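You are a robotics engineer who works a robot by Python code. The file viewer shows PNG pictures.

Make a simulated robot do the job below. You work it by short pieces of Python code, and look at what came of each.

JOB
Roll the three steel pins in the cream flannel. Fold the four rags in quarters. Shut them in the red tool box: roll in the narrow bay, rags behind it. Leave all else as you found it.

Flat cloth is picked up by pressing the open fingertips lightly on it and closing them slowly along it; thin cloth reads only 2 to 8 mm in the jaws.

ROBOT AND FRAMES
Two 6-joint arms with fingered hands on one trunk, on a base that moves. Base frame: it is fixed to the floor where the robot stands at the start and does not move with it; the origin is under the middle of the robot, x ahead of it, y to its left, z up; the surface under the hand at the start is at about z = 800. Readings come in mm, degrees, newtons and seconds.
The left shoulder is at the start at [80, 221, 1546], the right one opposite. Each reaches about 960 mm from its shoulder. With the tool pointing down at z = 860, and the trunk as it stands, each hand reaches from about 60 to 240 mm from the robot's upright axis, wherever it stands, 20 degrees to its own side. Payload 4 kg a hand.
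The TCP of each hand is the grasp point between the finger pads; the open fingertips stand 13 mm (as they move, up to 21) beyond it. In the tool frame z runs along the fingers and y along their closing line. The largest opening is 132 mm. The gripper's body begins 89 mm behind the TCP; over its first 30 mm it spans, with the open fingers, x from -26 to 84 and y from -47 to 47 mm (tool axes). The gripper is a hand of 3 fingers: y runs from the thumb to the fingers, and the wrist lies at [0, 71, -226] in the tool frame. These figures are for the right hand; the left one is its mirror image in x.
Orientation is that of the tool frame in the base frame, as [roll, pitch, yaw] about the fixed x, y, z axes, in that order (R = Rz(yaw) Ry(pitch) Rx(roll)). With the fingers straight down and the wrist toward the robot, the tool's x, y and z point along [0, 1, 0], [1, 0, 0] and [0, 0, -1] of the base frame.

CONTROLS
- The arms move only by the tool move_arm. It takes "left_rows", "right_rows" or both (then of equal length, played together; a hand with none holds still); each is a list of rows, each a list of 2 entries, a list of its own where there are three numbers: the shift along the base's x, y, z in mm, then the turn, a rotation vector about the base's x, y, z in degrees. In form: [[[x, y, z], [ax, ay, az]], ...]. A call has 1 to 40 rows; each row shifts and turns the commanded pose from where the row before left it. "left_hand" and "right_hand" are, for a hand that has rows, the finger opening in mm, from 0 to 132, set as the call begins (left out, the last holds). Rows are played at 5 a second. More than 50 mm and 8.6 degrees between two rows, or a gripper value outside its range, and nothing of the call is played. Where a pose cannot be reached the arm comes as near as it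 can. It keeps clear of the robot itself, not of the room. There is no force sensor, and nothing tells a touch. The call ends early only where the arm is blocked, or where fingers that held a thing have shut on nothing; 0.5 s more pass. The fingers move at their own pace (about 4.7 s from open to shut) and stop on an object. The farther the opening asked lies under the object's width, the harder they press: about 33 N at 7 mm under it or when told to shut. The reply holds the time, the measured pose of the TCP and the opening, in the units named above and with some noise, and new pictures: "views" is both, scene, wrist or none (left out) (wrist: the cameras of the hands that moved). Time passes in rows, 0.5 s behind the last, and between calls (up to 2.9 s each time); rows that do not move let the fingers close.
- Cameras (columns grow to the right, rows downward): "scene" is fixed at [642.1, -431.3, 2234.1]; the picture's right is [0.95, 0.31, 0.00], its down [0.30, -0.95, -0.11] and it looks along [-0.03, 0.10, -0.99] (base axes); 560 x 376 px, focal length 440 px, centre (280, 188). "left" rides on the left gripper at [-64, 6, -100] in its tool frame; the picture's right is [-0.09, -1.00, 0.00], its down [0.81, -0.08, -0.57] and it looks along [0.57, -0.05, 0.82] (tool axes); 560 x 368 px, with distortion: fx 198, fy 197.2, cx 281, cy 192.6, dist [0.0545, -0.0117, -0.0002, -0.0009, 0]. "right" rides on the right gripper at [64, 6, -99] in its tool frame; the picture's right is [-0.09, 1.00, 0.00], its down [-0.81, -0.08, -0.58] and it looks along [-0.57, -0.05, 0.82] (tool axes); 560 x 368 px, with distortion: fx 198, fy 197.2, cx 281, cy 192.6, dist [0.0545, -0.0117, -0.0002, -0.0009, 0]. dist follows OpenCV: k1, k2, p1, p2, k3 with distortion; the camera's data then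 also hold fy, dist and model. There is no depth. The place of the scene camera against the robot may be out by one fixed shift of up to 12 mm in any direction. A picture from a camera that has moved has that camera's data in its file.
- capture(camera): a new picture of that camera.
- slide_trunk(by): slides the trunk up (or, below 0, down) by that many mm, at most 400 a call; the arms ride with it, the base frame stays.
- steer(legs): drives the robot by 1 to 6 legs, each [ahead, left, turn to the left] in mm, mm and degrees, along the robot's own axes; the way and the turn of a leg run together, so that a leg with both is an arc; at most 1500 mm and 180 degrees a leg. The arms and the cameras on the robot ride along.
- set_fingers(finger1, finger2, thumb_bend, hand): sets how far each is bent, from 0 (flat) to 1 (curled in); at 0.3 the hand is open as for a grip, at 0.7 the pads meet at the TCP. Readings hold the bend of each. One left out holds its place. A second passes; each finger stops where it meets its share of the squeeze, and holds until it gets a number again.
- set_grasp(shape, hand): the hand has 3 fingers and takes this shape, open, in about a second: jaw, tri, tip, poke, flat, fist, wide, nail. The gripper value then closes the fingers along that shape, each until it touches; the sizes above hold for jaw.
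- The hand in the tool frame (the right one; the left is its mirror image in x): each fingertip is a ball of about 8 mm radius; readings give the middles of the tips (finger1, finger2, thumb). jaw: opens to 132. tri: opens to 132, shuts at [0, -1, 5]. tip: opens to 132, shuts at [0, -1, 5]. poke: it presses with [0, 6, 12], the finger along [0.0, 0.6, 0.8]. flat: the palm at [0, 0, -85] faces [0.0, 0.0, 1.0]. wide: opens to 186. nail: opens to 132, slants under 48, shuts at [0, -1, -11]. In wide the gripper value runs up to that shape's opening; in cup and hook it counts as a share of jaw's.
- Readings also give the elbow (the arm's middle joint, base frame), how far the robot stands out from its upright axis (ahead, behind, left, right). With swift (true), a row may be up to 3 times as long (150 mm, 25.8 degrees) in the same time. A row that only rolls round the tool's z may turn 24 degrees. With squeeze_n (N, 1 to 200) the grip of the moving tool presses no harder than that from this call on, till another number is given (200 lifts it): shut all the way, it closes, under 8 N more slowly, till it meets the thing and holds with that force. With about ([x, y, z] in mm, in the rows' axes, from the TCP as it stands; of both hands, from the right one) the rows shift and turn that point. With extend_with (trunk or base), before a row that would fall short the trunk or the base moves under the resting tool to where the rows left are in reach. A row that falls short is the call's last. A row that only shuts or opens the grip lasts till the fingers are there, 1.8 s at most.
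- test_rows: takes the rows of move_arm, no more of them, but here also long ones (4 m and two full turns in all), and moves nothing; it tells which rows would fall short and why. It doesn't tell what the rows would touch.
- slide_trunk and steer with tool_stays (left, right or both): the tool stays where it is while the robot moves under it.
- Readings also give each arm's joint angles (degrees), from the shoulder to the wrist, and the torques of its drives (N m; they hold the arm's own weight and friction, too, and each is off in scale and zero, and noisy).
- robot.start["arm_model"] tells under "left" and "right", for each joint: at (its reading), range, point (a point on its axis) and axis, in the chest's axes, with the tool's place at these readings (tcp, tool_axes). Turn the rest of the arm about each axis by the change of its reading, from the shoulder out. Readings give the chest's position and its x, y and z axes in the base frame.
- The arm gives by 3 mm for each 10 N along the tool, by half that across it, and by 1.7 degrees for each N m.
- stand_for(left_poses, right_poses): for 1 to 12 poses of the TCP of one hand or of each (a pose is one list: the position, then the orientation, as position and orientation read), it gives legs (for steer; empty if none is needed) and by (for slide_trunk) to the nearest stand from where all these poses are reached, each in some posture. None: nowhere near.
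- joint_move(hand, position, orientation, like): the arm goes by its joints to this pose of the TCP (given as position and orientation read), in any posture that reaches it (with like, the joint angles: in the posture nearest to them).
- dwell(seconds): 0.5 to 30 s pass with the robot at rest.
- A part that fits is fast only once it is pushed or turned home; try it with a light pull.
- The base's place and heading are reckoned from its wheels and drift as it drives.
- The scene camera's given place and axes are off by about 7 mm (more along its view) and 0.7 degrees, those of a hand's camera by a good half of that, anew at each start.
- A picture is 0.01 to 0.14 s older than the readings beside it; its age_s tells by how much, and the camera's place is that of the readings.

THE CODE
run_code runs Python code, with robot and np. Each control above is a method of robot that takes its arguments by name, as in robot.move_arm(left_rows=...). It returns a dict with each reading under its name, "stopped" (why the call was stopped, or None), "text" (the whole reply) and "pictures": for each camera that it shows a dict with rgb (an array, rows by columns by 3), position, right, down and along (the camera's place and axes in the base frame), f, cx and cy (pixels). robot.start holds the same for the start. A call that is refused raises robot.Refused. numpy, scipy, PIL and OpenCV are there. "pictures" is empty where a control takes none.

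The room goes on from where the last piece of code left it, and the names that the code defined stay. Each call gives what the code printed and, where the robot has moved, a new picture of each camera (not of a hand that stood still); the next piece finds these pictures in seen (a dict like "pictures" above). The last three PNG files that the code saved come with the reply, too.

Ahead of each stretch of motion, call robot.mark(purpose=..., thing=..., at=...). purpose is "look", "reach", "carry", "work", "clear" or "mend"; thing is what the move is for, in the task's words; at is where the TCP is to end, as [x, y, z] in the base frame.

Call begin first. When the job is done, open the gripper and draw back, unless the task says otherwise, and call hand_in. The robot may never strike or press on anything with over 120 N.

Request:
begin()

```text
The code runs in /workdir/runs/start0.
time_s: 0.0
left_position: [599.7, 219.9, 920.7]
left_orientation: [-179.8, -0.1, 90.0]
left_width: 131.9
left_shape: jaw
left_bend: [0.3, 0.3, 0.3]
left_fingertips: [[-11.5, 73.9, 4.5], [13.1, 74.6, 5.3], [0.0, -75.0, 3.7]]
left_joint angles: [0.0, 40.5, 0.0, 32.1, 0.0, -112.7, 0.0]
left_joint torques: [-1.32, 14.78, -0.56, 8.21, -0.09, -0.34, -0.28]
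left_elbow: [353.0, 221.0, 1286.0]
right_position: [385.0, -560.4, 921.1]
right_orientation: [-179.9, -0.1, 90.0]
right_width: 131.9
right_shape: jaw
right_bend: [0.3, 0.3, 0.3]
right_fingertips: [[11.9, 73.8, 4.5], [-12.5, 74.1, 4.6], [-0.5, -74.5, 3.5]]
right_joint angles: [42.3, 20.1, 0.0, 66.3, -28.5, -115.3, -47.9]
right_joint torques: [0.3, 16.42, 1.08, 6.3, -0.25, -0.52, -0.04]
right_elbow: [202.0, -332.0, 1207.0]
trunk travel left (down, up): [-799.0, 41.0]
robot x, y, heading: [-0.3, 2.1, -0.2]
stands out: [730.0, 290.0, 290.0, 620.0]
chest position: [4.5, -1.3, 1546.3]
chest axes: [[1.0, 0.0, -0.0029], [0.0, 1.0, 0.0009], [0.0029, -0.0009, 1.0]]
at 0 s; pictures: scene, right, left
```

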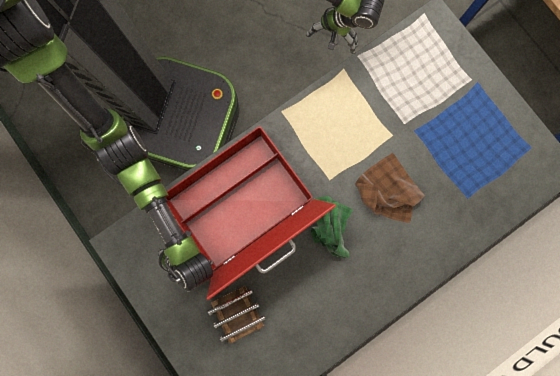

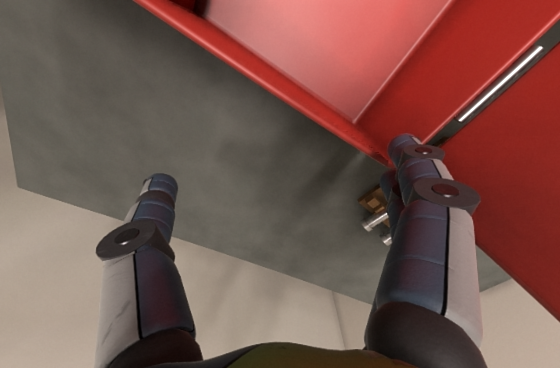

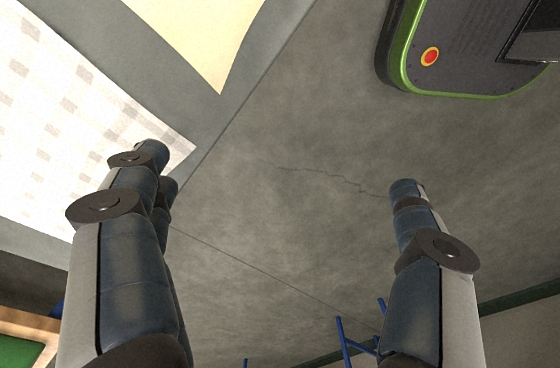

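```python
import numpy as np, cv2, json
from PIL import Image
S=robot.start
print(S.keys())
for k,v in S['pictures'].items():
    print(k,{a:b for a,b in v.items() if a!='rgb'})
print(S['arm_model'])
im=S['pictures']['scene']['rgb']
Image.fromarray(im).resize((1680,1128),Image.LANCZOS).save('s0.png')
```

```text
dict_keys(['stopped', 'text', 'time_s', 'left_position', 'left_orientation', 'left_width', 'left_shape', 'left_bend', 'left_fingertips', 'left_joint angles', 'left_joint torques', 'left_elbow', 'right_position', 'right_orientation', 'right_width', 'right_shape', 'right_bend', 'right_fingertips', 'right_joint angles', 'right_joint torques', 'right_elbow', 'trunk travel left (down, up)', 'robot x, y, heading', 'stands out', 'chest position', 'chest axes', 'pictures', 'arm_model'])
scene {'position': array([ 642.1, -431.3, 2234.1]), 'right': array([0.9521, 0.3058, 0.    ]), 'down': array([ 0.304 , -0.9468, -0.1058]), 'along': array([-0.0323,  0.1007, -0.9944]), 'f': 440.1, 'cx': 280.0, 'cy': 188.0, 'age_s': 0.098}
right {'position': array([ 389.7, -495.8, 1019.9]), 'right': array([ 9.956e-01, -9.400e-02, -5.000e-04]), 'down': array([-0.0766, -0.8145,  0.5751]), 'along': array([-0.0544, -0.5725, -0.8181]), 'f': 198.0, 'cx': 281.0, 'cy': 192.6, 'fy': 197.2, 'dist': array([ 0.0545, -0.0117, -0.0002, -0.0009,  0.    ]), 'model': 'radial', 'age_s': 0.103}
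left {'position': array([ 606. ,  155.3, 1020.4]), 'right': array([-0.9958, -0.0912,  0.0017]), 'down': array([-0.0737,  0.8143,  0.5759]), 'along': array([-0.0539,  0.5733, -0.8176]), 'f': 198.0, 'cx': 281.0, 'cy': 192.6, 'fy': 197.2, 'dist': array([ 0.0545, -0.0117, -0.0002, -0.0009,  0.    ]), 'model': 'radial', 'age_s': 0.078}
{'left': {'at': [-0.03, 40.54, 0.0, 32.12, -0.01, -112.65, 0.04], 'range': [[-107.0, 107.0], [-66.0, 124.0], [0.0, 0.0], [2.0, 147.0], [-164.0, 164.0], [-115.0, 115.0], [-172.0, 172.0]], 'point': [[75.2, 222.2, 103.8], [75.5, 222.2, 0.2], [148.9, 222.0, -85.1], [348.9, 221.8, -259.3], [442.2, 221.7, -327.9], [664.4, 221.5, -396.6], [619.6, 221.5, -450.3]], 'axis': [[-0.0029, 0.0009, 1.0], [-0.0005, -1.0, 0.0009], [0.0, 0.0, 0.0], [-0.0005, -1.0, 0.0009], [-0.9554, 0.0007, 0.2953], [-0.0006, -1.0, 0.0006], [0.6405, 0.0001, 0.768]], 'slides': [False, False, False, False, False, False, False], 'tcp': [594.4, 221.5, -622.4], 'tool_axes': [[0.0001, 1.0, -0.0002], [1.0, -0.0001, 0.003], [0.003, -0.0002, -1.0]]}, 'right': {'at': [42.27, 20.13, 0.0, 66.35, -28.5, -115.26, -47.95], 'range': [[-107.0, 107.0], [-66.0, 124.0], [0.0, 0.0], [2.0, 147.0], [-164.0, 164.0], [-115.0, 115.0], [-172.0, 172.0]], 'point': [[75.2, -219.4, 104.2], [75.5, -219.5, 0.5], [104.5, -245.6, -105.0], [198.4, -330.6, -338.0], [277.6, -402.5, -382.4], [449.4, -558.7, -396.0], [404.6, -558.7, -449.8]], 'axis': [[0.0029, -0.0009, -1.0], [-0.6727, -0.7399, -0.0013], [0.0, 0.0, 0.0], [-0.6727, -0.7399, -0.0013], [0.7387, -0.6715, -0.0588], [-0.5708, -0.6696, 0.4752], [-0.6394, -0.0006, -0.7688]], 'slides': [False, False, False, False, False, False, False], 'tcp': [379.7, -558.8, -621.9], 'tool_axes': [[-0.0001, 1.0, -0.0006], [1.0, 0.0001, 0.0044], [0.0044, -0.0006, -1.0]]}}
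at 0 s; pictures: s0.png
```

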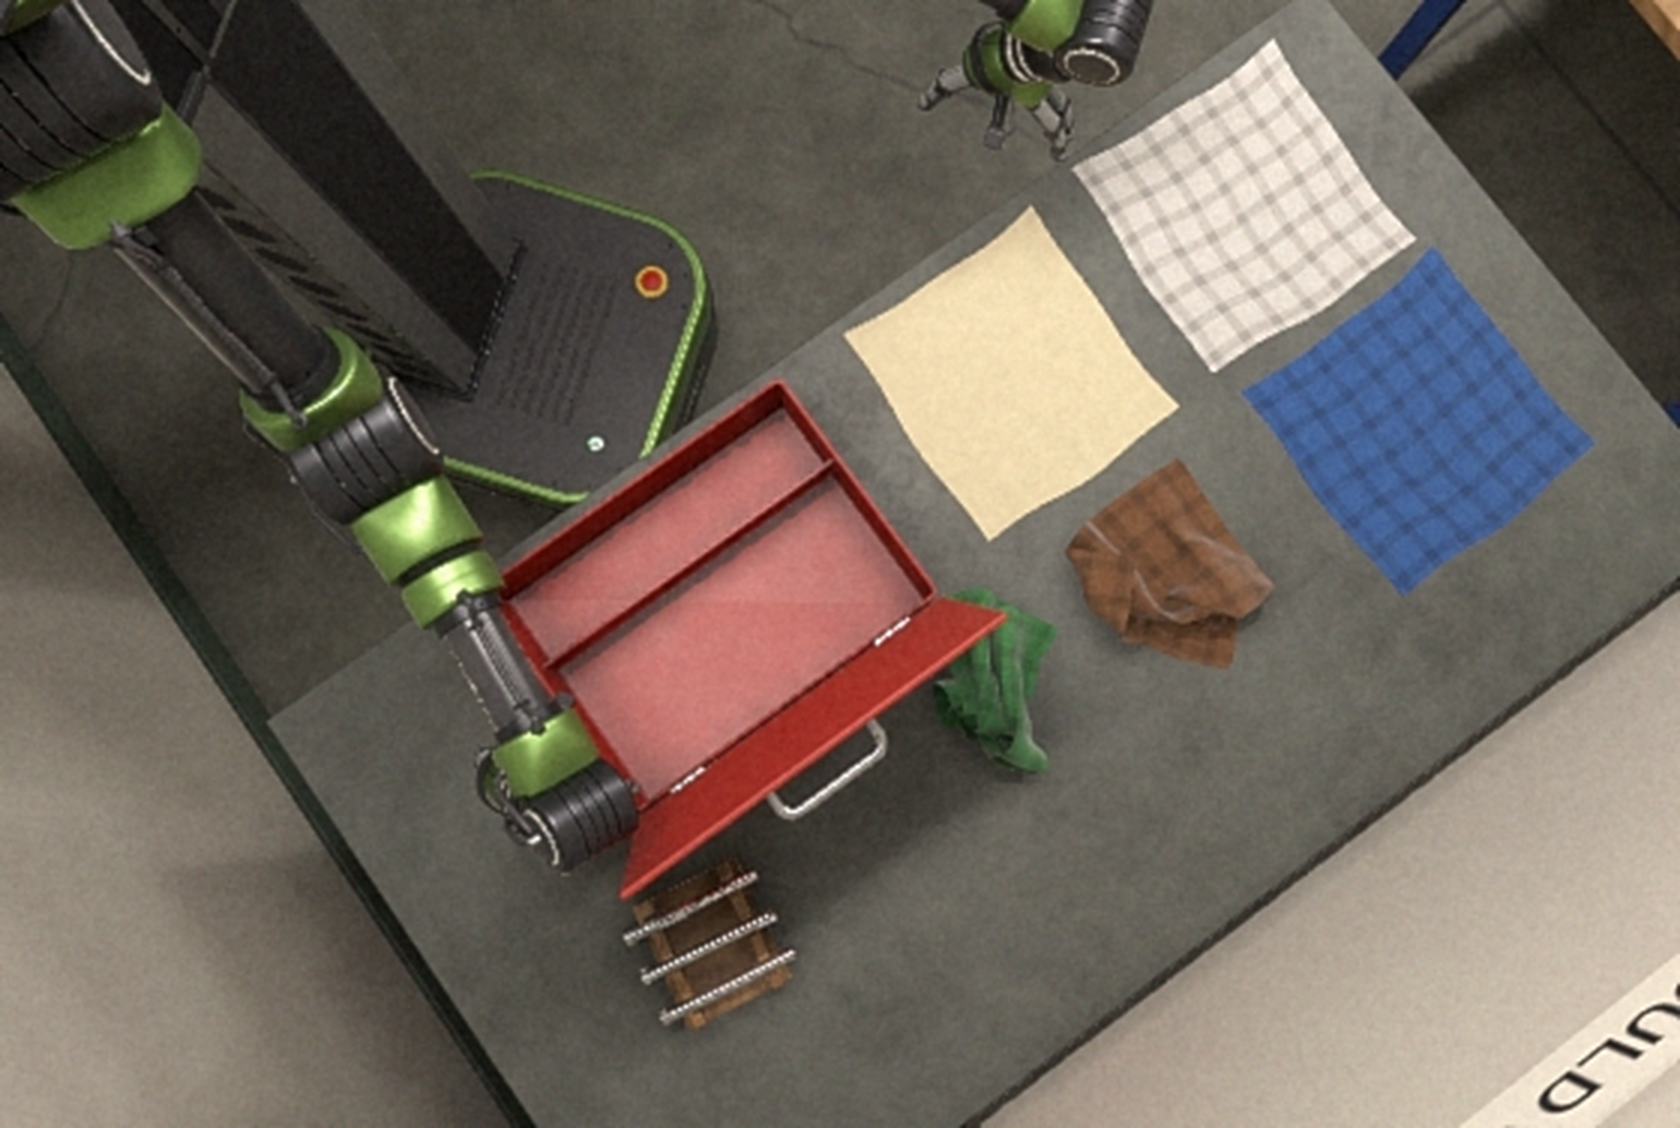

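```python
from scipy.spatial.transform import Rotation as Rot
np.set_printoptions(precision=1,suppress=True,linewidth=160)
def ray(cam,u,v):
    f=cam['f'];fy=cam.get('fy',f)
    if 'dist' in cam and cam['dist'] is not None:
        K=np.array([[f,0,cam['cx']],[0,fy,cam['cy']],[0,0,1.]])
        p=cv2.undistortPointsIter(np.array([[[u,v]]],float),K,np.array(cam['dist'],float),None,None,(3,50,1e-9))[0,0]
    else: p=[(u-cam['cx'])/f,(v-cam['cy'])/fy]
    d=p[0]*np.array(cam['right'])+p[1]*np.array(cam['down'])+np.array(cam['along'])
    return np.array(cam['position'],float),d/np.linalg.norm(d)
def hit(cam,u,v,z=800):
    o,d=ray(cam,u,v); return o+d*(z-o[2])/d[2]
def proj(cam,P):
    P=np.atleast_2d(np.array(P,float))-cam['position']
    X=P@cam['right'];Y=P@cam['down'];Z=P@cam['along']
    x=X/Z;y=Y/Z
    if 'dist' in cam and cam['dist'] is not None:
        k1,k2,p1,p2,k3=cam['dist'];r2=x*x+y*y
        g=1+k1*r2+k2*r2**2+k3*r2**3
        x,y=x*g+2*p1*x*y+p2*(r2+2*x*x),y*g+p1*(r2+2*y*y)+2*p2*x*y
    return np.stack([cam['cx']+cam['f']*x,cam['cy']+cam.get('fy',cam['f'])*y],1)
def tri(obs):
    A=np.zeros((3,3));b=np.zeros(3);R=[]
    for c,u,v in obs:
        o,d=ray(c,u,v);M=np.eye(3)-np.outer(d,d);A+=M;b+=M@o;R.append((o,M))
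    p=np.linalg.solve(A,b);return p,[round(float(np.linalg.norm(M@(p-o))),1) for o,M in R]
def cap(name,n=1):
    ims=[]
    for i in range(n):
        r=robot.capture(camera=name);c=r['pictures'][name];ims.append(c['rgb'].astype(float))
    c=dict(c);c['rgb']=np.mean(ims,0).round().astype(np.uint8);return c
sc0=cap('scene',8)
Image.fromarray(sc0['rgb']).resize((1680,1128),Image.LANCZOS).save('s0.png')
pts={'benchFL':(1318,0),'benchFR':(268,720),'benchBack1':(1680,590),'benchBack2':(970,1125),'benchRight':(525,1125),'benchLeft':(1680,430),'front mid':(780,370),
'cream':[(1031,206),(846,335),(990,541),(1179,406)],'white':[(1275,38),(1073,170),(1213,372),(1416,241)],'blue':[(1434,248),(1242,393),(1405,596),(1594,442)],'brown':(1170,570),'green':(1000,680),'pins':(710,945)}
for k,v in pts.items():
    for p in (v if isinstance(v,list) else [v]):
        print(k,hit(sc0,p[0]/3-0.33,p[1]/3-0.33))
print(robot.capture(camera='scene')['text'])
```

```text
benchFL [916.5 500.  800. ]
benchFR [  58.4 -635.2  800. ]
benchBack1 [1474.7  -32.5  800. ]
benchBack2 [ 903.8 -805.3  800. ]
benchRight [ 461.  -947.5  800. ]
benchLeft [1431.8  140.   800. ]
front mid [464.6 -99.6 800. ]
cream [674.9 165.9 800. ]
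cream [522.1 -39.3 800. ]
cream [ 742.7 -211.1  800. ]
cream [897.5  -3.3 800. ]
white [882.1 441.  800. ]
white [707.7 220.7 800. ]
white [922.7  45.2 800. ]
white [1097.8  259.1  800. ]
blue [1119.2  257.4  800. ]
blue [959.9  32.2 800. ]
blue [1191.  -130.5  800. ]
blue [1344.8   97.9  800. ]
brown [ 939.2 -181.5  800. ]
green [ 797.6 -352.6  800. ]
pins [ 587.2 -714.2  800. ]
taken
at 0 s; pictures: s0.png
```

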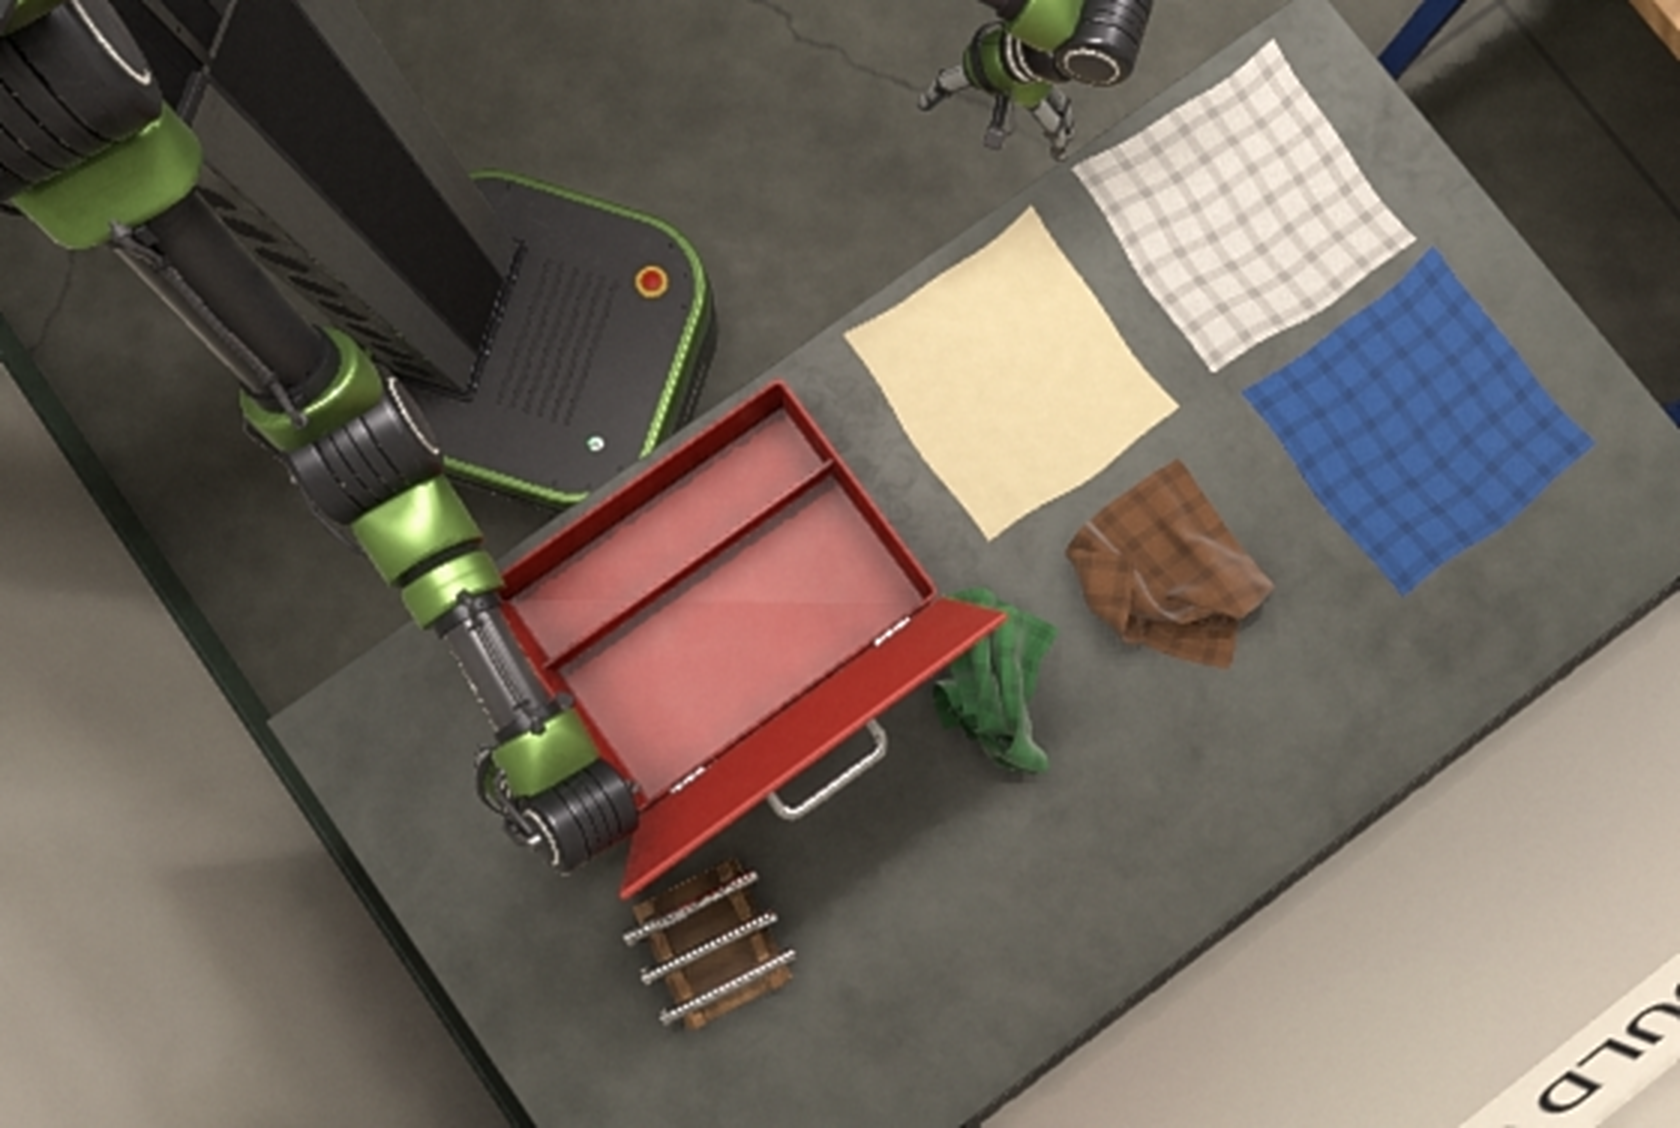

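```python
TH=np.radians(-37.1)
RB=Rot.from_euler('z',TH).as_matrix()   # bench->base
def B(p): return RB@np.array(p,float)   # bench to base
def Bi(p): return RB.T@np.array(p,float)
def rect(cam,u0,u1,v0,v1,z=800,s=1.0,grid=50,name=None,marks=(),gain=1.0):
    # top view: up = +u (far), left=+v
    W=int((v1-v0)*s);H=int((u1-u0)*s)
    vv,uu=np.meshgrid(v1-(np.arange(W)+.5)/s,u1-(np.arange(H)+.5)/s)
    P=np.stack([uu,vv,np.full_like(uu,z)],-1).reshape(-1,3)@RB.T
    q=proj(cam,P)
    Z=(P-cam['position'])@cam['along']
    Pn=P-cam['position'];r=np.hypot(Pn@cam['right'],Pn@cam['down'])/np.maximum(Z,1e-6)
    q[(Z<=0)|(r>2.2)]=-100
    q=q.reshape(H,W,2).astype(np.float32)
    im=cv2.remap(cam['rgb'],q[...,0],q[...,1],cv2.INTER_CUBIC)
    im=np.clip(im.astype(float)*gain,0,255).astype(np.uint8)
    out=im.copy()
    if grid:
        ov=im.copy()
        for u in range(int(np.ceil(u0/grid))*grid,int(u1)+1,grid):
            y=int((u1-u)*s);cv2.line(ov,(0,y),(W,y),(255,255,0),1)
        for v in range(int(np.ceil(v0/grid))*grid,int(v1)+1,grid):
            x=int((v1-v)*s);cv2.line(ov,(x,0),(x,H),(255,255,0),1)
        out=cv2.addWeighted(ov,.25,im,.75,0)
        for u in range(int(np.ceil(u0/grid))*grid,int(u1)+1,grid):
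            y=int((u1-u)*s);cv2.putText(out,str(u),(2,y-2),0,.4,(255,255,0),1)
        for v in range(int(np.ceil(v0/grid))*grid,int(v1)+1,grid):
            x=int((v1-v)*s);cv2.putText(out,str(v),(x+2,H-4),0,.4,(255,255,0),1)
    for m in marks:
        cv2.drawMarker(out,(int((v1-m[1])*s),int((u1-m[0])*s)),(255,0,255),0,10,1)
    if name: Image.fromarray(out).save(name)
    return out
rect(sc0,300,1250,-550,1000,s=1.1,name='r0.png',gain=1.2);
for k,v in pts.items():
    for p in (v if isinstance(v,list) else [v]):
        print(k,Bi(hit(sc0,p[0]/3-0.33,p[1]/3-0.33)))
for n in ('left','right'):
    c=cap(n,4);globals()['c0'+n]=c
    Image.fromarray(c['rgb']).resize((1400,920),Image.LANCZOS).save(n+'.png')
print(Bi(S['left_position']),Bi(S['right_position']))
```

```text
benchFL [429.4 951.6 800. ]
benchFR [ 429.7 -471.4  800. ]
benchBack1 [1195.8  863.6  800. ]
benchBack2 [1206.6  -97.1  800. ]
benchRight [ 939.2 -477.6  800. ]
benchLeft [1057.6  975.4  800. ]
front mid [430.6 200.8 800. ]
cream [438.2 539.4 800. ]
cream [440.1 283.6 800. ]
cream [719.7 279.7 800. ]
cream [717.8 538.8 800. ]
white [437.5 883.8 800. ]
white [431.4 602.9 800. ]
white [708.7 592.6 800. ]
white [719.3 868.9 800. ]
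blue [737.3 880.4 800. ]
blue [746.2 604.7 800. ]
blue [1028.6  614.3  800. ]
blue [1013.5  889.3  800. ]
brown [858.6 421.8 800. ]
green [848.9 199.9 800. ]
pins [ 899.1 -215.4  800. ]
[345.7 537.1 920.7] [ 645.1 -214.7  921.1]
at 0 s; pictures: r0.png, left.png, right.png
```

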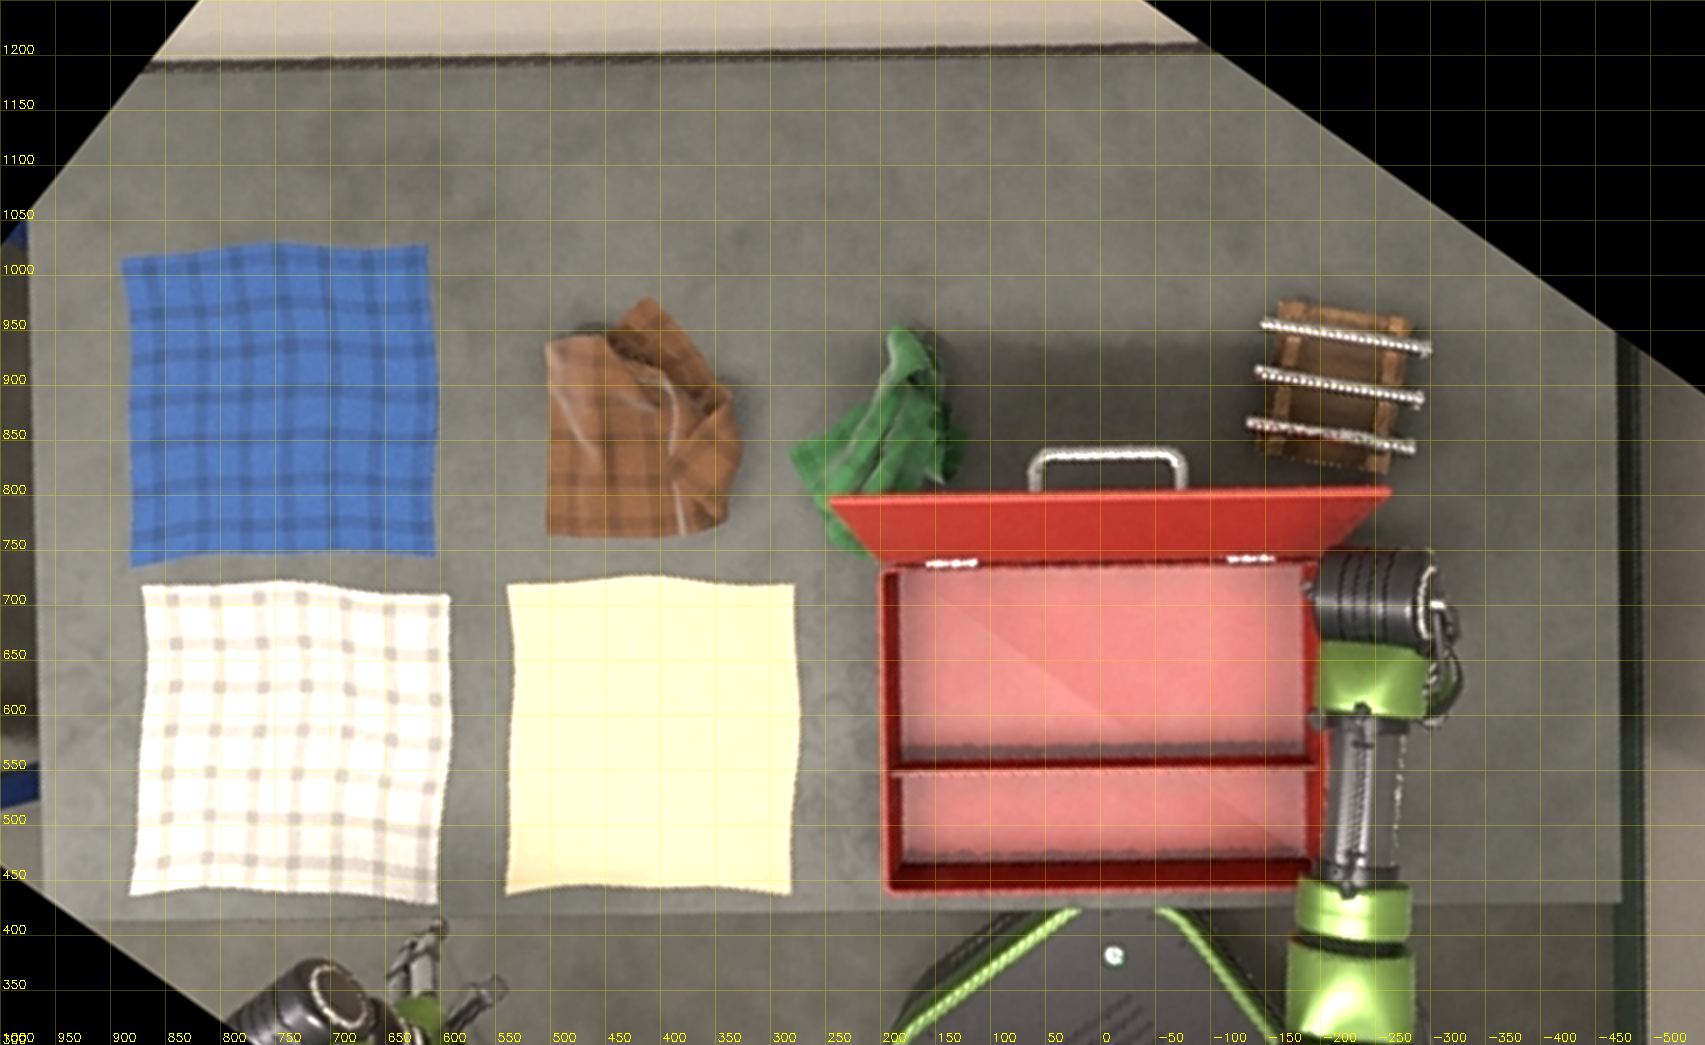

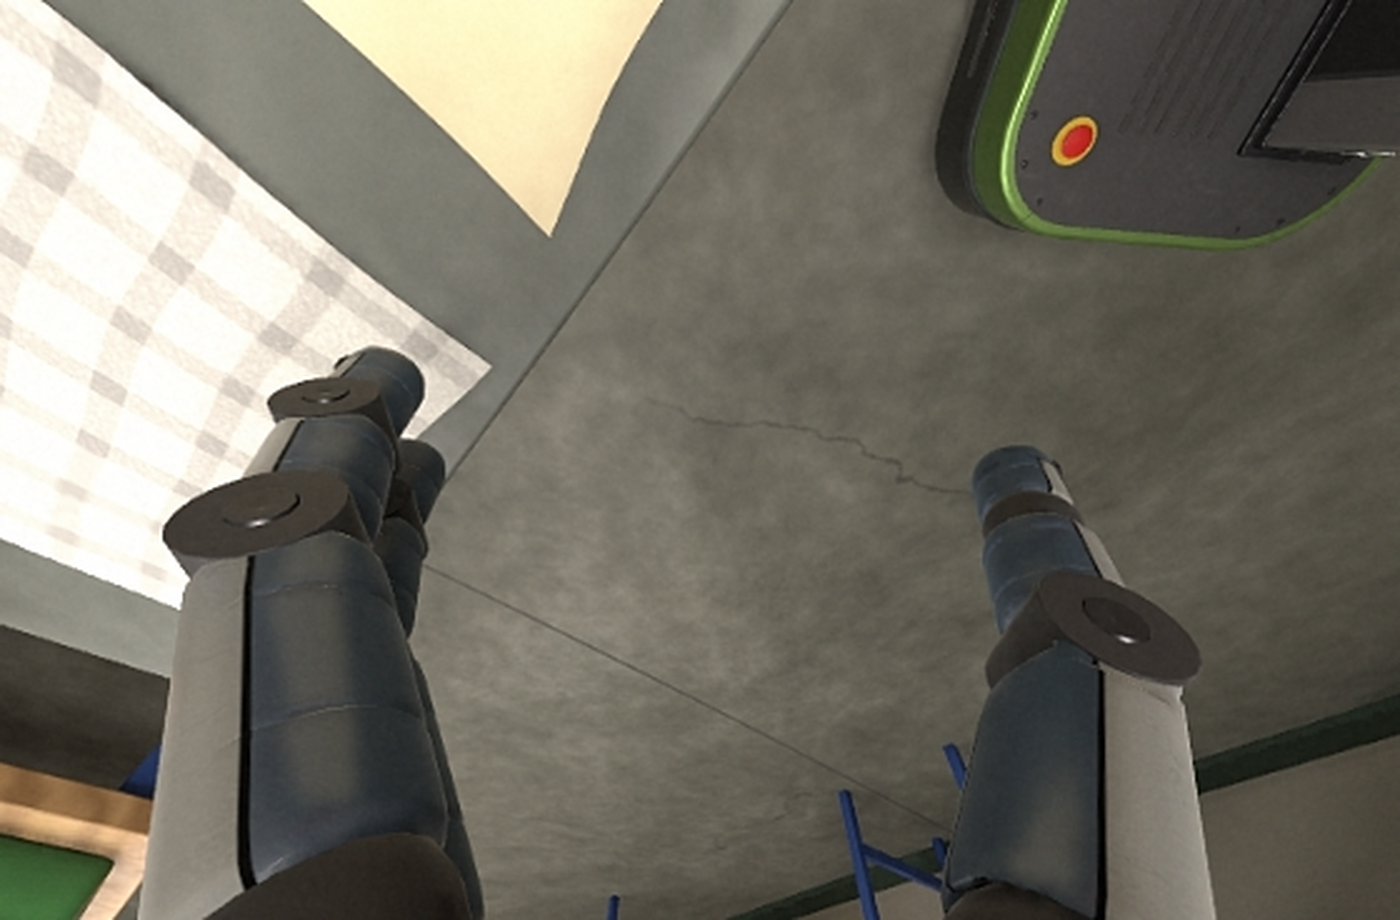

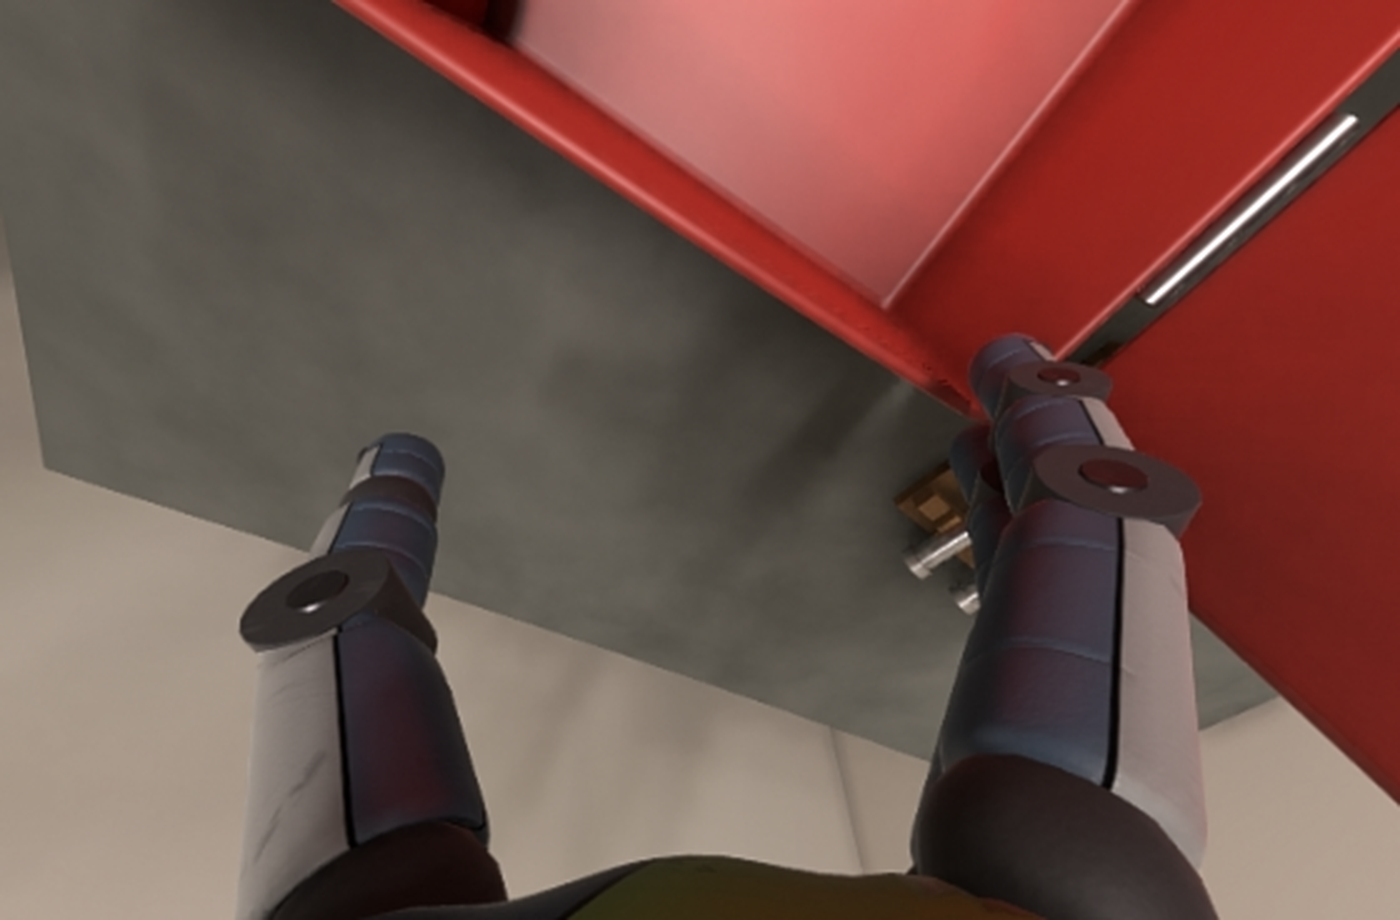

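```python
from scipy.optimize import least_squares
AM=S['arm_model']
def rotm(ax,a):
    ax=ax/np.linalg.norm(ax);K=np.array([[0,-ax[2],ax[1]],[ax[2],0,-ax[0]],[-ax[1],ax[0],0]])
    return np.eye(3)+np.sin(a)*K+(1-np.cos(a))*K@K
JI=[0,1,3,4,5,6]
MD={h:dict(at=np.array(AM[h]['at']),pt=np.array(AM[h]['point']),ax=np.array(AM[h]['axis']),tcp=np.array(AM[h]['tcp']),R=np.array(AM[h]['tool_axes']).T,rg=np.array(AM[h]['range'])) for h in AM}
def fk(h,q,full=False):
    m=MD[h];R=np.eye(3);t=np.zeros(3);P=[];A=[]
    for j in JI:
        P.append(R@m['pt'][j]+t);A.append(R@m['ax'][j])
        Rj=rotm(m['ax'][j],np.radians(q[j]-m['at'][j]))
        t=t+R@(m['pt'][j]-Rj@m['pt'][j]);R=R@Rj
    p=R@m['tcp']+t;Rt=R@m['R']
    return (p,Rt,np.array(P),np.array(A)) if full else (p,Rt)
def ik(h,p,R,q0,it=40):
    q=np.array(q0,float);rg=MD[h]['rg']
    for i in range(it):
        pp,RR,P,A=fk(h,q,True)
        e=np.r_[p-pp,300*Rot.from_matrix(R@RR.T).as_rotvec()]
        if np.linalg.norm(e)<0.05:break
        J=np.vstack([np.cross(A,pp-P).T,300*A.T])
        dq=np.linalg.solve(J.T@J+30*np.eye(6),J.T@e)
        dq*=min(1,0.5/max(1e-9,abs(dq).max()))
        q[JI]+=np.degrees(dq);q=np.clip(q,rg[:,0],rg[:,1])
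    return q,np.linalg.norm(e)
def margin(h,q):
    rg=MD[h]['rg'];return np.min(np.minimum(q-rg[:,0],rg[:,1]-q)[JI])
SEEDS=[[0,30,0,60,a,b,c] for a,b,c in [(0,-80,0),(-50,-70,-100),(50,-70,100),(-50,-50,100),(50,-50,-100),(120,60,0),(-120,60,0),(120,60,-100),(-120,60,100)]]
def iks(h,p,R):
    out=[]
    for s in SEEDS:
        q,e=ik(h,p,R,s)
        if e<0.5 and not any(abs(q-o).max()<2 for o in out): out.append(q)
    return out
def Rd(yaw,tilt=0,side=0):
    # yaw: direction of tool y (thumb->fingers) about z ; tilt about tool x ; side about tool y
    a=np.radians(yaw);y=np.array([np.cos(a),np.sin(a),0]);z=np.array([0,0,-1.]);x=np.cross(y,z)
    return np.stack([x,y,z],1)@Rot.from_euler('xy',[tilt,side],degrees=True).as_matrix()
for h in AM: print(fk(h,S[h+'_joint angles']))
for cz in (1546,1400,1300):
  print('chest',cz)
  for yaw in (0,45,90,135,180,-135,-90,-45):
    s=''
    for x in range(300,951,100):
        o=iks('right',np.array([x,-130,805-cz]),Rd(yaw))
        s+='%5s'%(int(max(margin('right',q) for q in o)) if o else '-')
    print(yaw,'\t',s)
```

```text
(array([ 593.6,  221.7, -622.8]), array([[ 0.,  1.,  0.],
       [ 1., -0., -0.],
       [-0.,  0., -1.]]))
(array([ 379. , -558.5, -622.4]), array([[ 0.,  1.,  0.],
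       [ 1., -0.,  0.],
       [ 0.,  0., -1.]]))
chest 1546
0 	     4    5   13    -    -    -    -
45 	     4    7   20    -    -    -    -
90 	    17   23   30    -    -    -    -
135 	    43   49   55   25    -    -    -
180 	    40   25   16   15    -    -    -
-135 	    40   47   50   36    -    -    -
-90 	    42   40   42    -    -    -    -
-45 	    17   16   23    -    -    -    -
chest 1400
0 	     -    -    -    -    -    -    -
45 	     -    -    -    1    -    -    -
90 	     -    2    8   16    -    -    -
135 	    25   30   34   41   39    -    -
180 	    24   14    8    5    4    -    -
-135 	    24   32   34   37   44    -    -
-90 	    24   21   22   26    -    -    -
-45 	     -    -    -    6    -    -    -
chest 1300
0 	     -    -    -    -    -    -    -
45 	     -    -    -    -    -    -    -
90 	     -    -    -    3   16    -    -
135 	    12   17   21   27   37    -    -
180 	     7   10    5    3    2    3    -
-135 	     8   19   27   30   35    -    -
-90 	    11    8    9   14   23    -    -
-45 	     -    -    -    -    -    -    -
at 0 s; pictures: none, as the robot has not moved
```

```python
import time
def crop(cam,x0,y0,x1,y1,k,name,gain=1.0,marks=(),step=10):
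    im=cv2.resize(cam['rgb'][y0:y1,x0:x1],None,fx=k,fy=k,interpolation=cv2.INTER_CUBIC)
    im=np.clip(im.astype(float)*gain,0,255).astype(np.uint8)
    for x in range((x0//step+1)*step,x1,step):
        X=int((x-x0+.5)*k);cv2.line(im,(X,0),(X,8),(255,255,0),1);cv2.putText(im,str(x),(X-10,20),0,.35,(255,255,0),1)
    for y in range((y0//step+1)*step,y1,step):
        Y=int((y-y0+.5)*k);cv2.line(im,(0,Y),(8,Y),(255,255,0),1);cv2.putText(im,str(y),(10,Y+4),0,.35,(255,255,0),1)
    for m in marks:
        q=proj(cam,m)[0];cv2.drawMarker(im,(int((q[0]-x0+.5)*k),int((q[1]-y0+.5)*k)),(255,0,255),0,12,1)
    if name: Image.fromarray(im).save(name)
    return im
f3=lambda p:(p[0]/3-.33,p[1]/3-.33)
f25=lambda p:(p[0]/2.5-.3,p[1]/2.5-.3)
def T2(a,c,b):
    p,e=tri([(sc0,*f3(a)),(c,*f25(b))]);return Bi(p),e
print('cream corner',T2((1031,206),c0left,(551,238)), Bi(hit(c0left,*f25((551,238)))))
print('white corner',T2((1073,170),c0left,(492,367)), Bi(hit(c0left,*f25((492,367)))))
print('bench FR',T2((268,720),c0right,(45,467)), Bi(hit(c0right,*f25((45,467)))))
print('hinge a',T2((672,791),c0right,(1150,300)))
print('hinge b',T2((703,769),c0right,(1355,118)))
print('floor corner',Bi(hit(c0right,*f25((886,306)),804)))
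print('pin1 head',T2((627,940),c0right,(915,565)))
print('pin2 head',T2((644,977),c0right,(965,600)))
print('estop',T2((651,281),c0left,(1075,141)))
for p in [(522,242),(472,400),(700,290),(650,455)]: print(Bi(hit(sc0,*f3(p),250)),hit(sc0,*f3(p),250))
crop(sc0,190,270,290,360,12,'a.png',1.3);
```

```text
cream corner (array([417.6, 577.1, 710.2]), [6.3, 6.3]) [410.2 556.3 800. ]
white corner (array([411. , 634.3, 753.6]), [14.8, 14.8]) [401.1 621.2 800. ]
bench FR (array([ 418.9, -462.3,  802.8]), [14.1, 14.1]) [ 404.9 -457.9  800. ]
hinge a (array([ 740.9, -138.2,  874.3]), [9.5, 9.5])
hinge b (array([737. , -97.4, 883.2]), [12.7, 12.7])
floor corner [ 707.2 -171.4  804. ]
pin1 head (array([ 845.4, -285.3,  787.8]), [2.0, 2.0])
pin2 head (array([ 887.4, -288.6,  795.9]), [3.6, 3.6])
estop (array([ 44.8, 183.8, 235.1]), [18.6, 18.6])
[-97.2  49.5 250. ] [-47.7  98.1 250. ]
[  66.9 -151.6  250. ] [ -38.1 -161.2  250. ]
[124.7 232.2 250. ] [239.5 109.9 250. ]
[294.3  23.4 250. ] [ 248.8 -158.8  250. ]
at 0 s; pictures: a.png
```

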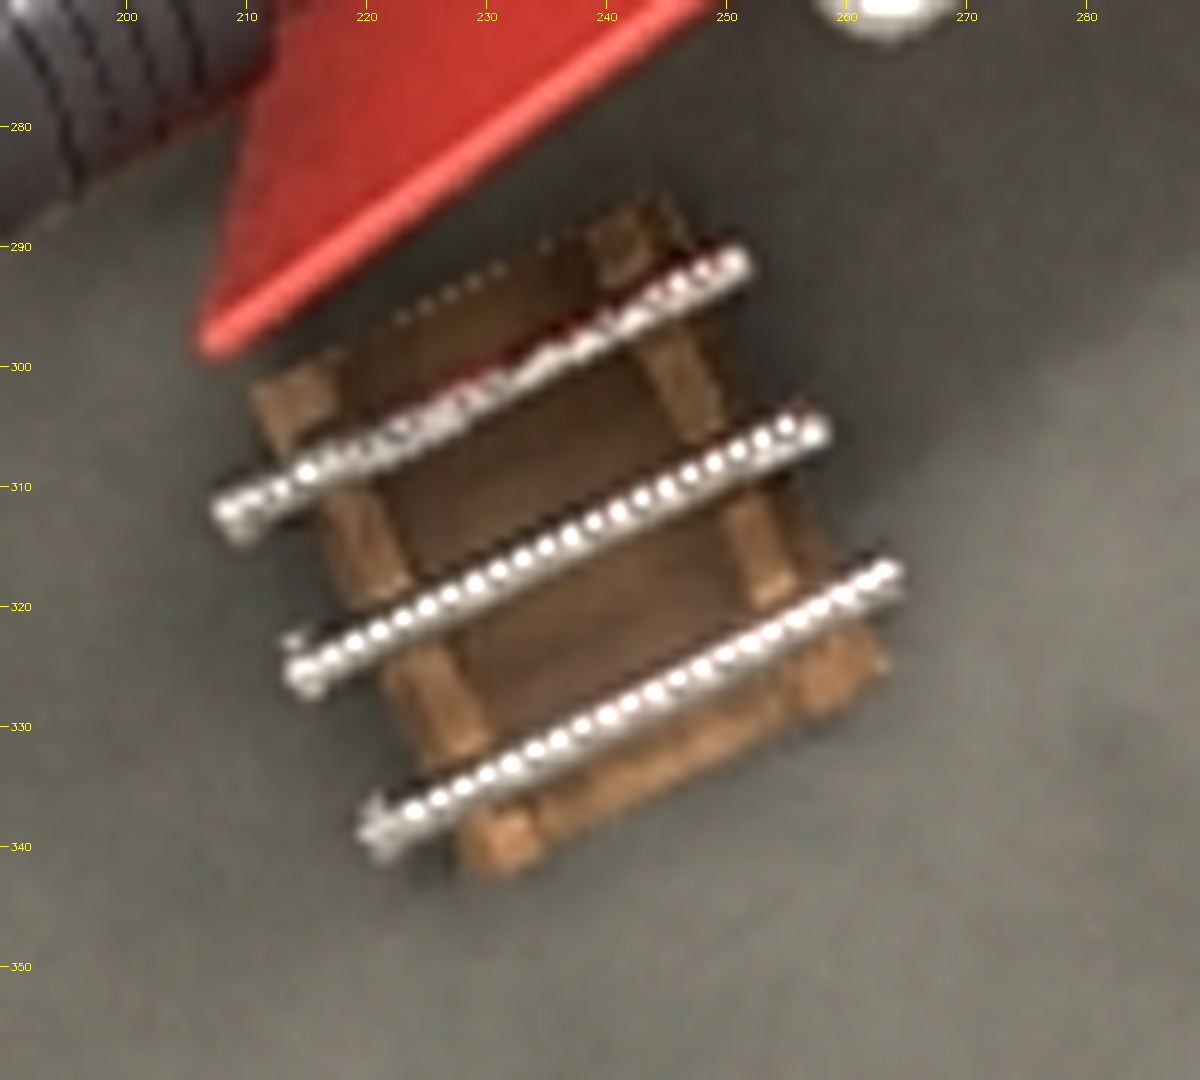

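```python
def Rm(o): return Rot.from_euler('xyz',o,degrees=True).as_matrix()
def adj(cam,x):
    c=dict(cam);R=Rot.from_rotvec(np.radians(x[3:6])).as_matrix()
    M=np.stack([cam['right'],cam['down'],cam['along']],1);U,_,Vt=np.linalg.svd(M);M=U@Vt
    c['position']=np.array(cam['position'])+M@x[:3]
    M=M@R;c['right'],c['down'],c['along']=M.T;return c
tipsL=[np.array(S['left_position'])+Rm(S['left_orientation'])@np.array(t) for t in S['left_fingertips']]
tipsR=[np.array(S['right_position'])+Rm(S['right_orientation'])@np.array(t) for t in S['right_fingertips']]
crop(sc0,295,0,385,70,12,'a.png',1.5,marks=tipsL)
crop(c0left,100,110,460,250,4,'b.png',1.5,marks=tipsL,step=20)
crop(c0right,100,110,460,250,4,'c.png',1.5,marks=tipsR,step=20);
```

```text
at 0 s; pictures: a.png, b.png, c.png
```

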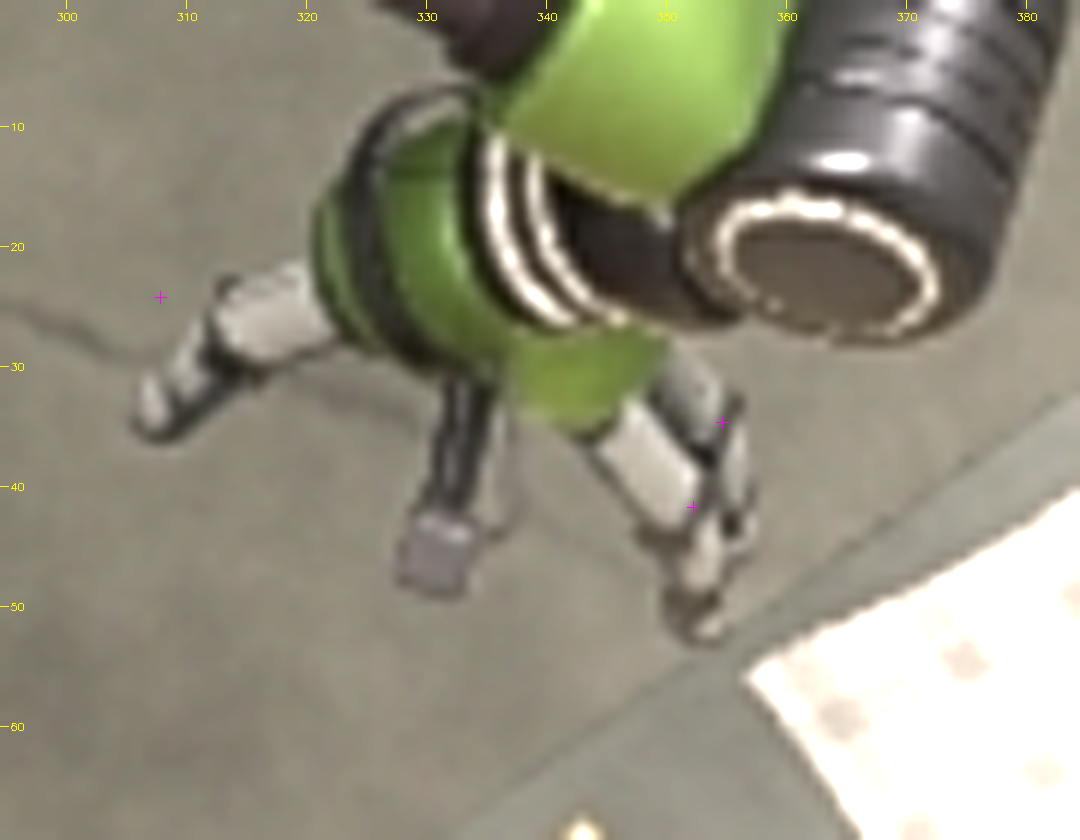

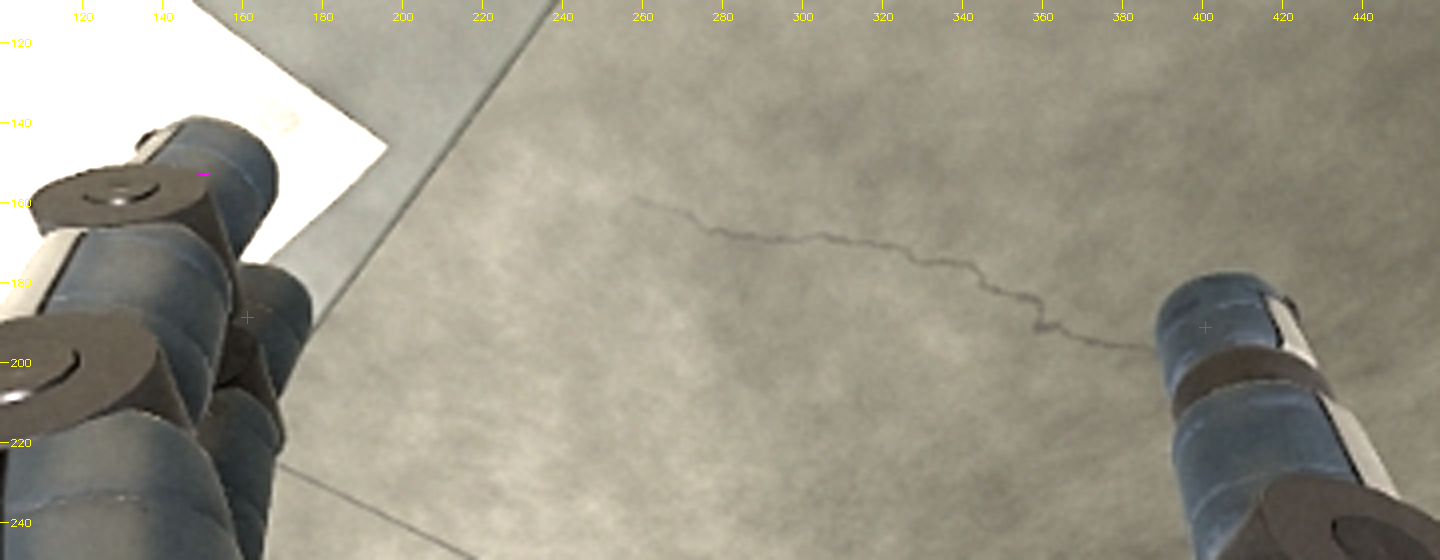

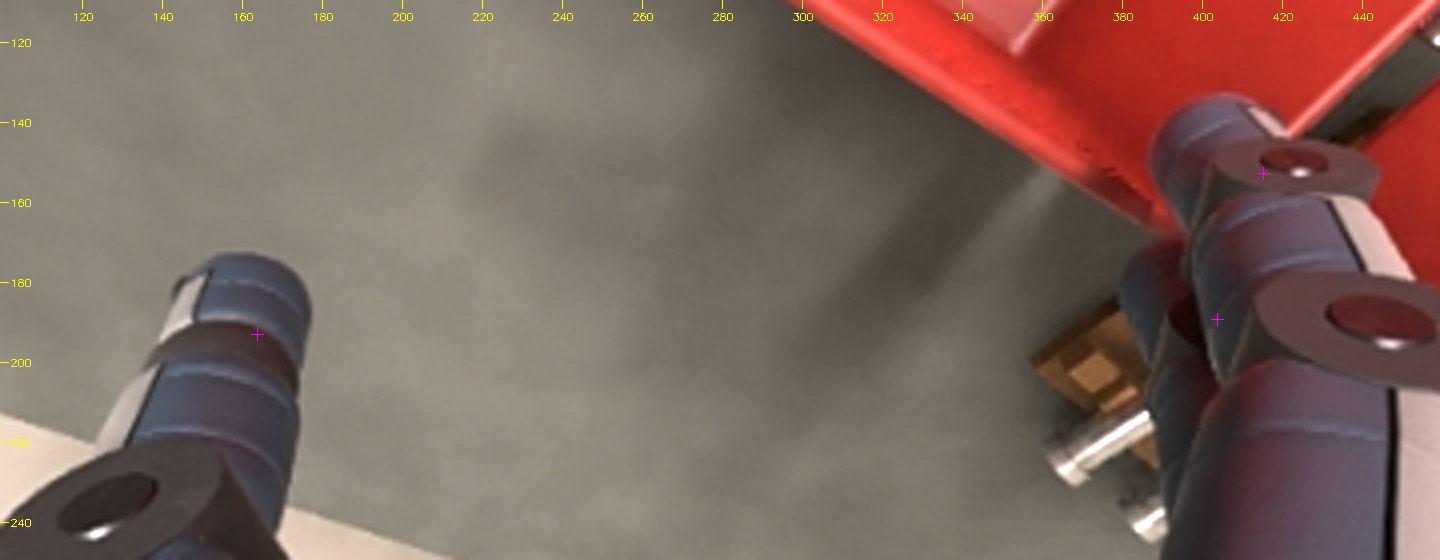

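```python
CAL={'scene':np.zeros(6),'left':np.zeros(6),'right':np.zeros(6)}
# known-point observations and shared-point observations
KN=[('scene',sc0,tipsL[2],(307.7,33.5),1),('scene',sc0,tipsL[0],(352.3,50.5),1),('scene',sc0,tipsL[1],(355,43.5),1.5),
('left',c0left,tipsL[0],(152.5,155),2),('left',c0left,tipsL[1],(163.5,189.5),2),('left',c0left,tipsL[2],(404.5,193),2),
('right',c0right,tipsR[0],(404.5,150),2),('right',c0right,tipsR[1],(394,184),2),('right',c0right,tipsR[2],(161,188),2)]
SH=[([('scene',sc0,f3((1031,206))),('left',c0left,f25((551,238)))],801),
([('scene',sc0,f3((1073,170))),('left',c0left,f25((492,367)))],801),
([('scene',sc0,f3((268,720))),('right',c0right,f25((45,467)))],800),
([('scene',sc0,f3((672,791))),('right',c0right,f25((1150,300)))],None),
([('scene',sc0,f3((703,769))),('right',c0right,f25((1355,118)))],None),
([('scene',sc0,(208.3,313)),('right',c0right,(364.5,226.5))],None),
([('scene',sc0,(214,325.5)),('right',c0right,(384,240))],None),
([('scene',sc0,f3((651,281))),('left',c0left,f25((1075,141)))],None)]
def bundle():
    P0=[tri([(c,*uv) for n,c,uv in o])[0] for o,z in SH]
    def res(x):
        C={'scene':x[:6],'left':x[6:12],'right':x[12:18]};dz=x[18];P=x[19:].reshape(-1,3);r=[]
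        for n,c,p,uv,s in KN: r+=list((proj(adj(c,C[n]),p)[0]-uv)/s)
        for (o,z),p in zip(SH,P):
            for n,c,uv in o: r+=list((proj(adj(c,C[n]),p)[0]-uv)/(0.6 if n=='scene' else 1.0))
            if z: r.append((p[2]-z-dz)/0.7)
        r+=list(x[:6]/[9,9,12,.6,.6,.6])+list(x[6:12]/[3,3,3,.35,.35,.35])+list(x[12:18]/[3,3,3,.35,.35,.35])+[dz/3]
        return np.array(r)
    s=least_squares(res,np.r_[np.zeros(19),np.ravel(P0)],loss='soft_l1')
    x=s.x;CAL.update(scene=x[:6],left=x[6:12],right=x[12:18])
    print({k:np.round(v,2).tolist() for k,v in CAL.items()},'dz',x[18],'rms',np.sqrt(np.mean(s.fun**2)))
    return x[19:].reshape(-1,3)
P=bundle();print(P@RB)
sc=adj(sc0,CAL['scene'])
rect(sc,300,1250,-550,1000,s=1.1,name='r0.png',gain=1.0);
for k,p,z in [('rimFL',(780,381),890),('rimBL',(937,597),890),('lidL',(1005,615),1160),('lidR',(622,896),1160)]:
    print(k,Bi(hit(sc,*f3(p),z)))
for a,b in [((208.3,313),(251.5,291)),((214,325.5),(258,305)),((220,339),(264.3,317.3))]:
    print(Bi(hit(sc,*a,830)),Bi(hit(sc,*b,830)))
```

```text
{'scene': [0.69, -6.11, -2.69, 0.84, -0.12, -0.03], 'left': [-1.38, -0.83, 0.47, 0.04, -0.11, 0.04], 'right': [3.47, 2.68, -3.11, -0.03, 0.13, 0.11]} dz -0.17526413216218786 rms 0.3912026218177001
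[[ 411.7  556.5  800.8]
 [ 403.2  620.9  800.8]
 [ 405.6 -460.2  799.9]
 [ 723.2 -132.1  897.9]
 [ 722.   -92.4  899.6]
 [ 819.5 -267.8  821.4]
 [ 861.6 -272.8  823.2]
 [  36.3  195.4  255.8]]
rimFL [437.4 197.9 890. ]
rimBL [716.3 200.3 890. ]
lidL [ 770.6  206.5 1160. ]
lidR [ 777.2 -175.5 1160. ]
[ 819.4 -265.3  830. ] [ 841.4 -117.   830. ]
[ 860.9 -271.9  830. ] [ 888.3 -124.7  830. ]
[ 905.2 -279.4  830. ] [ 930.3 -129.9  830. ]
at 0 s; pictures: r0.png
```

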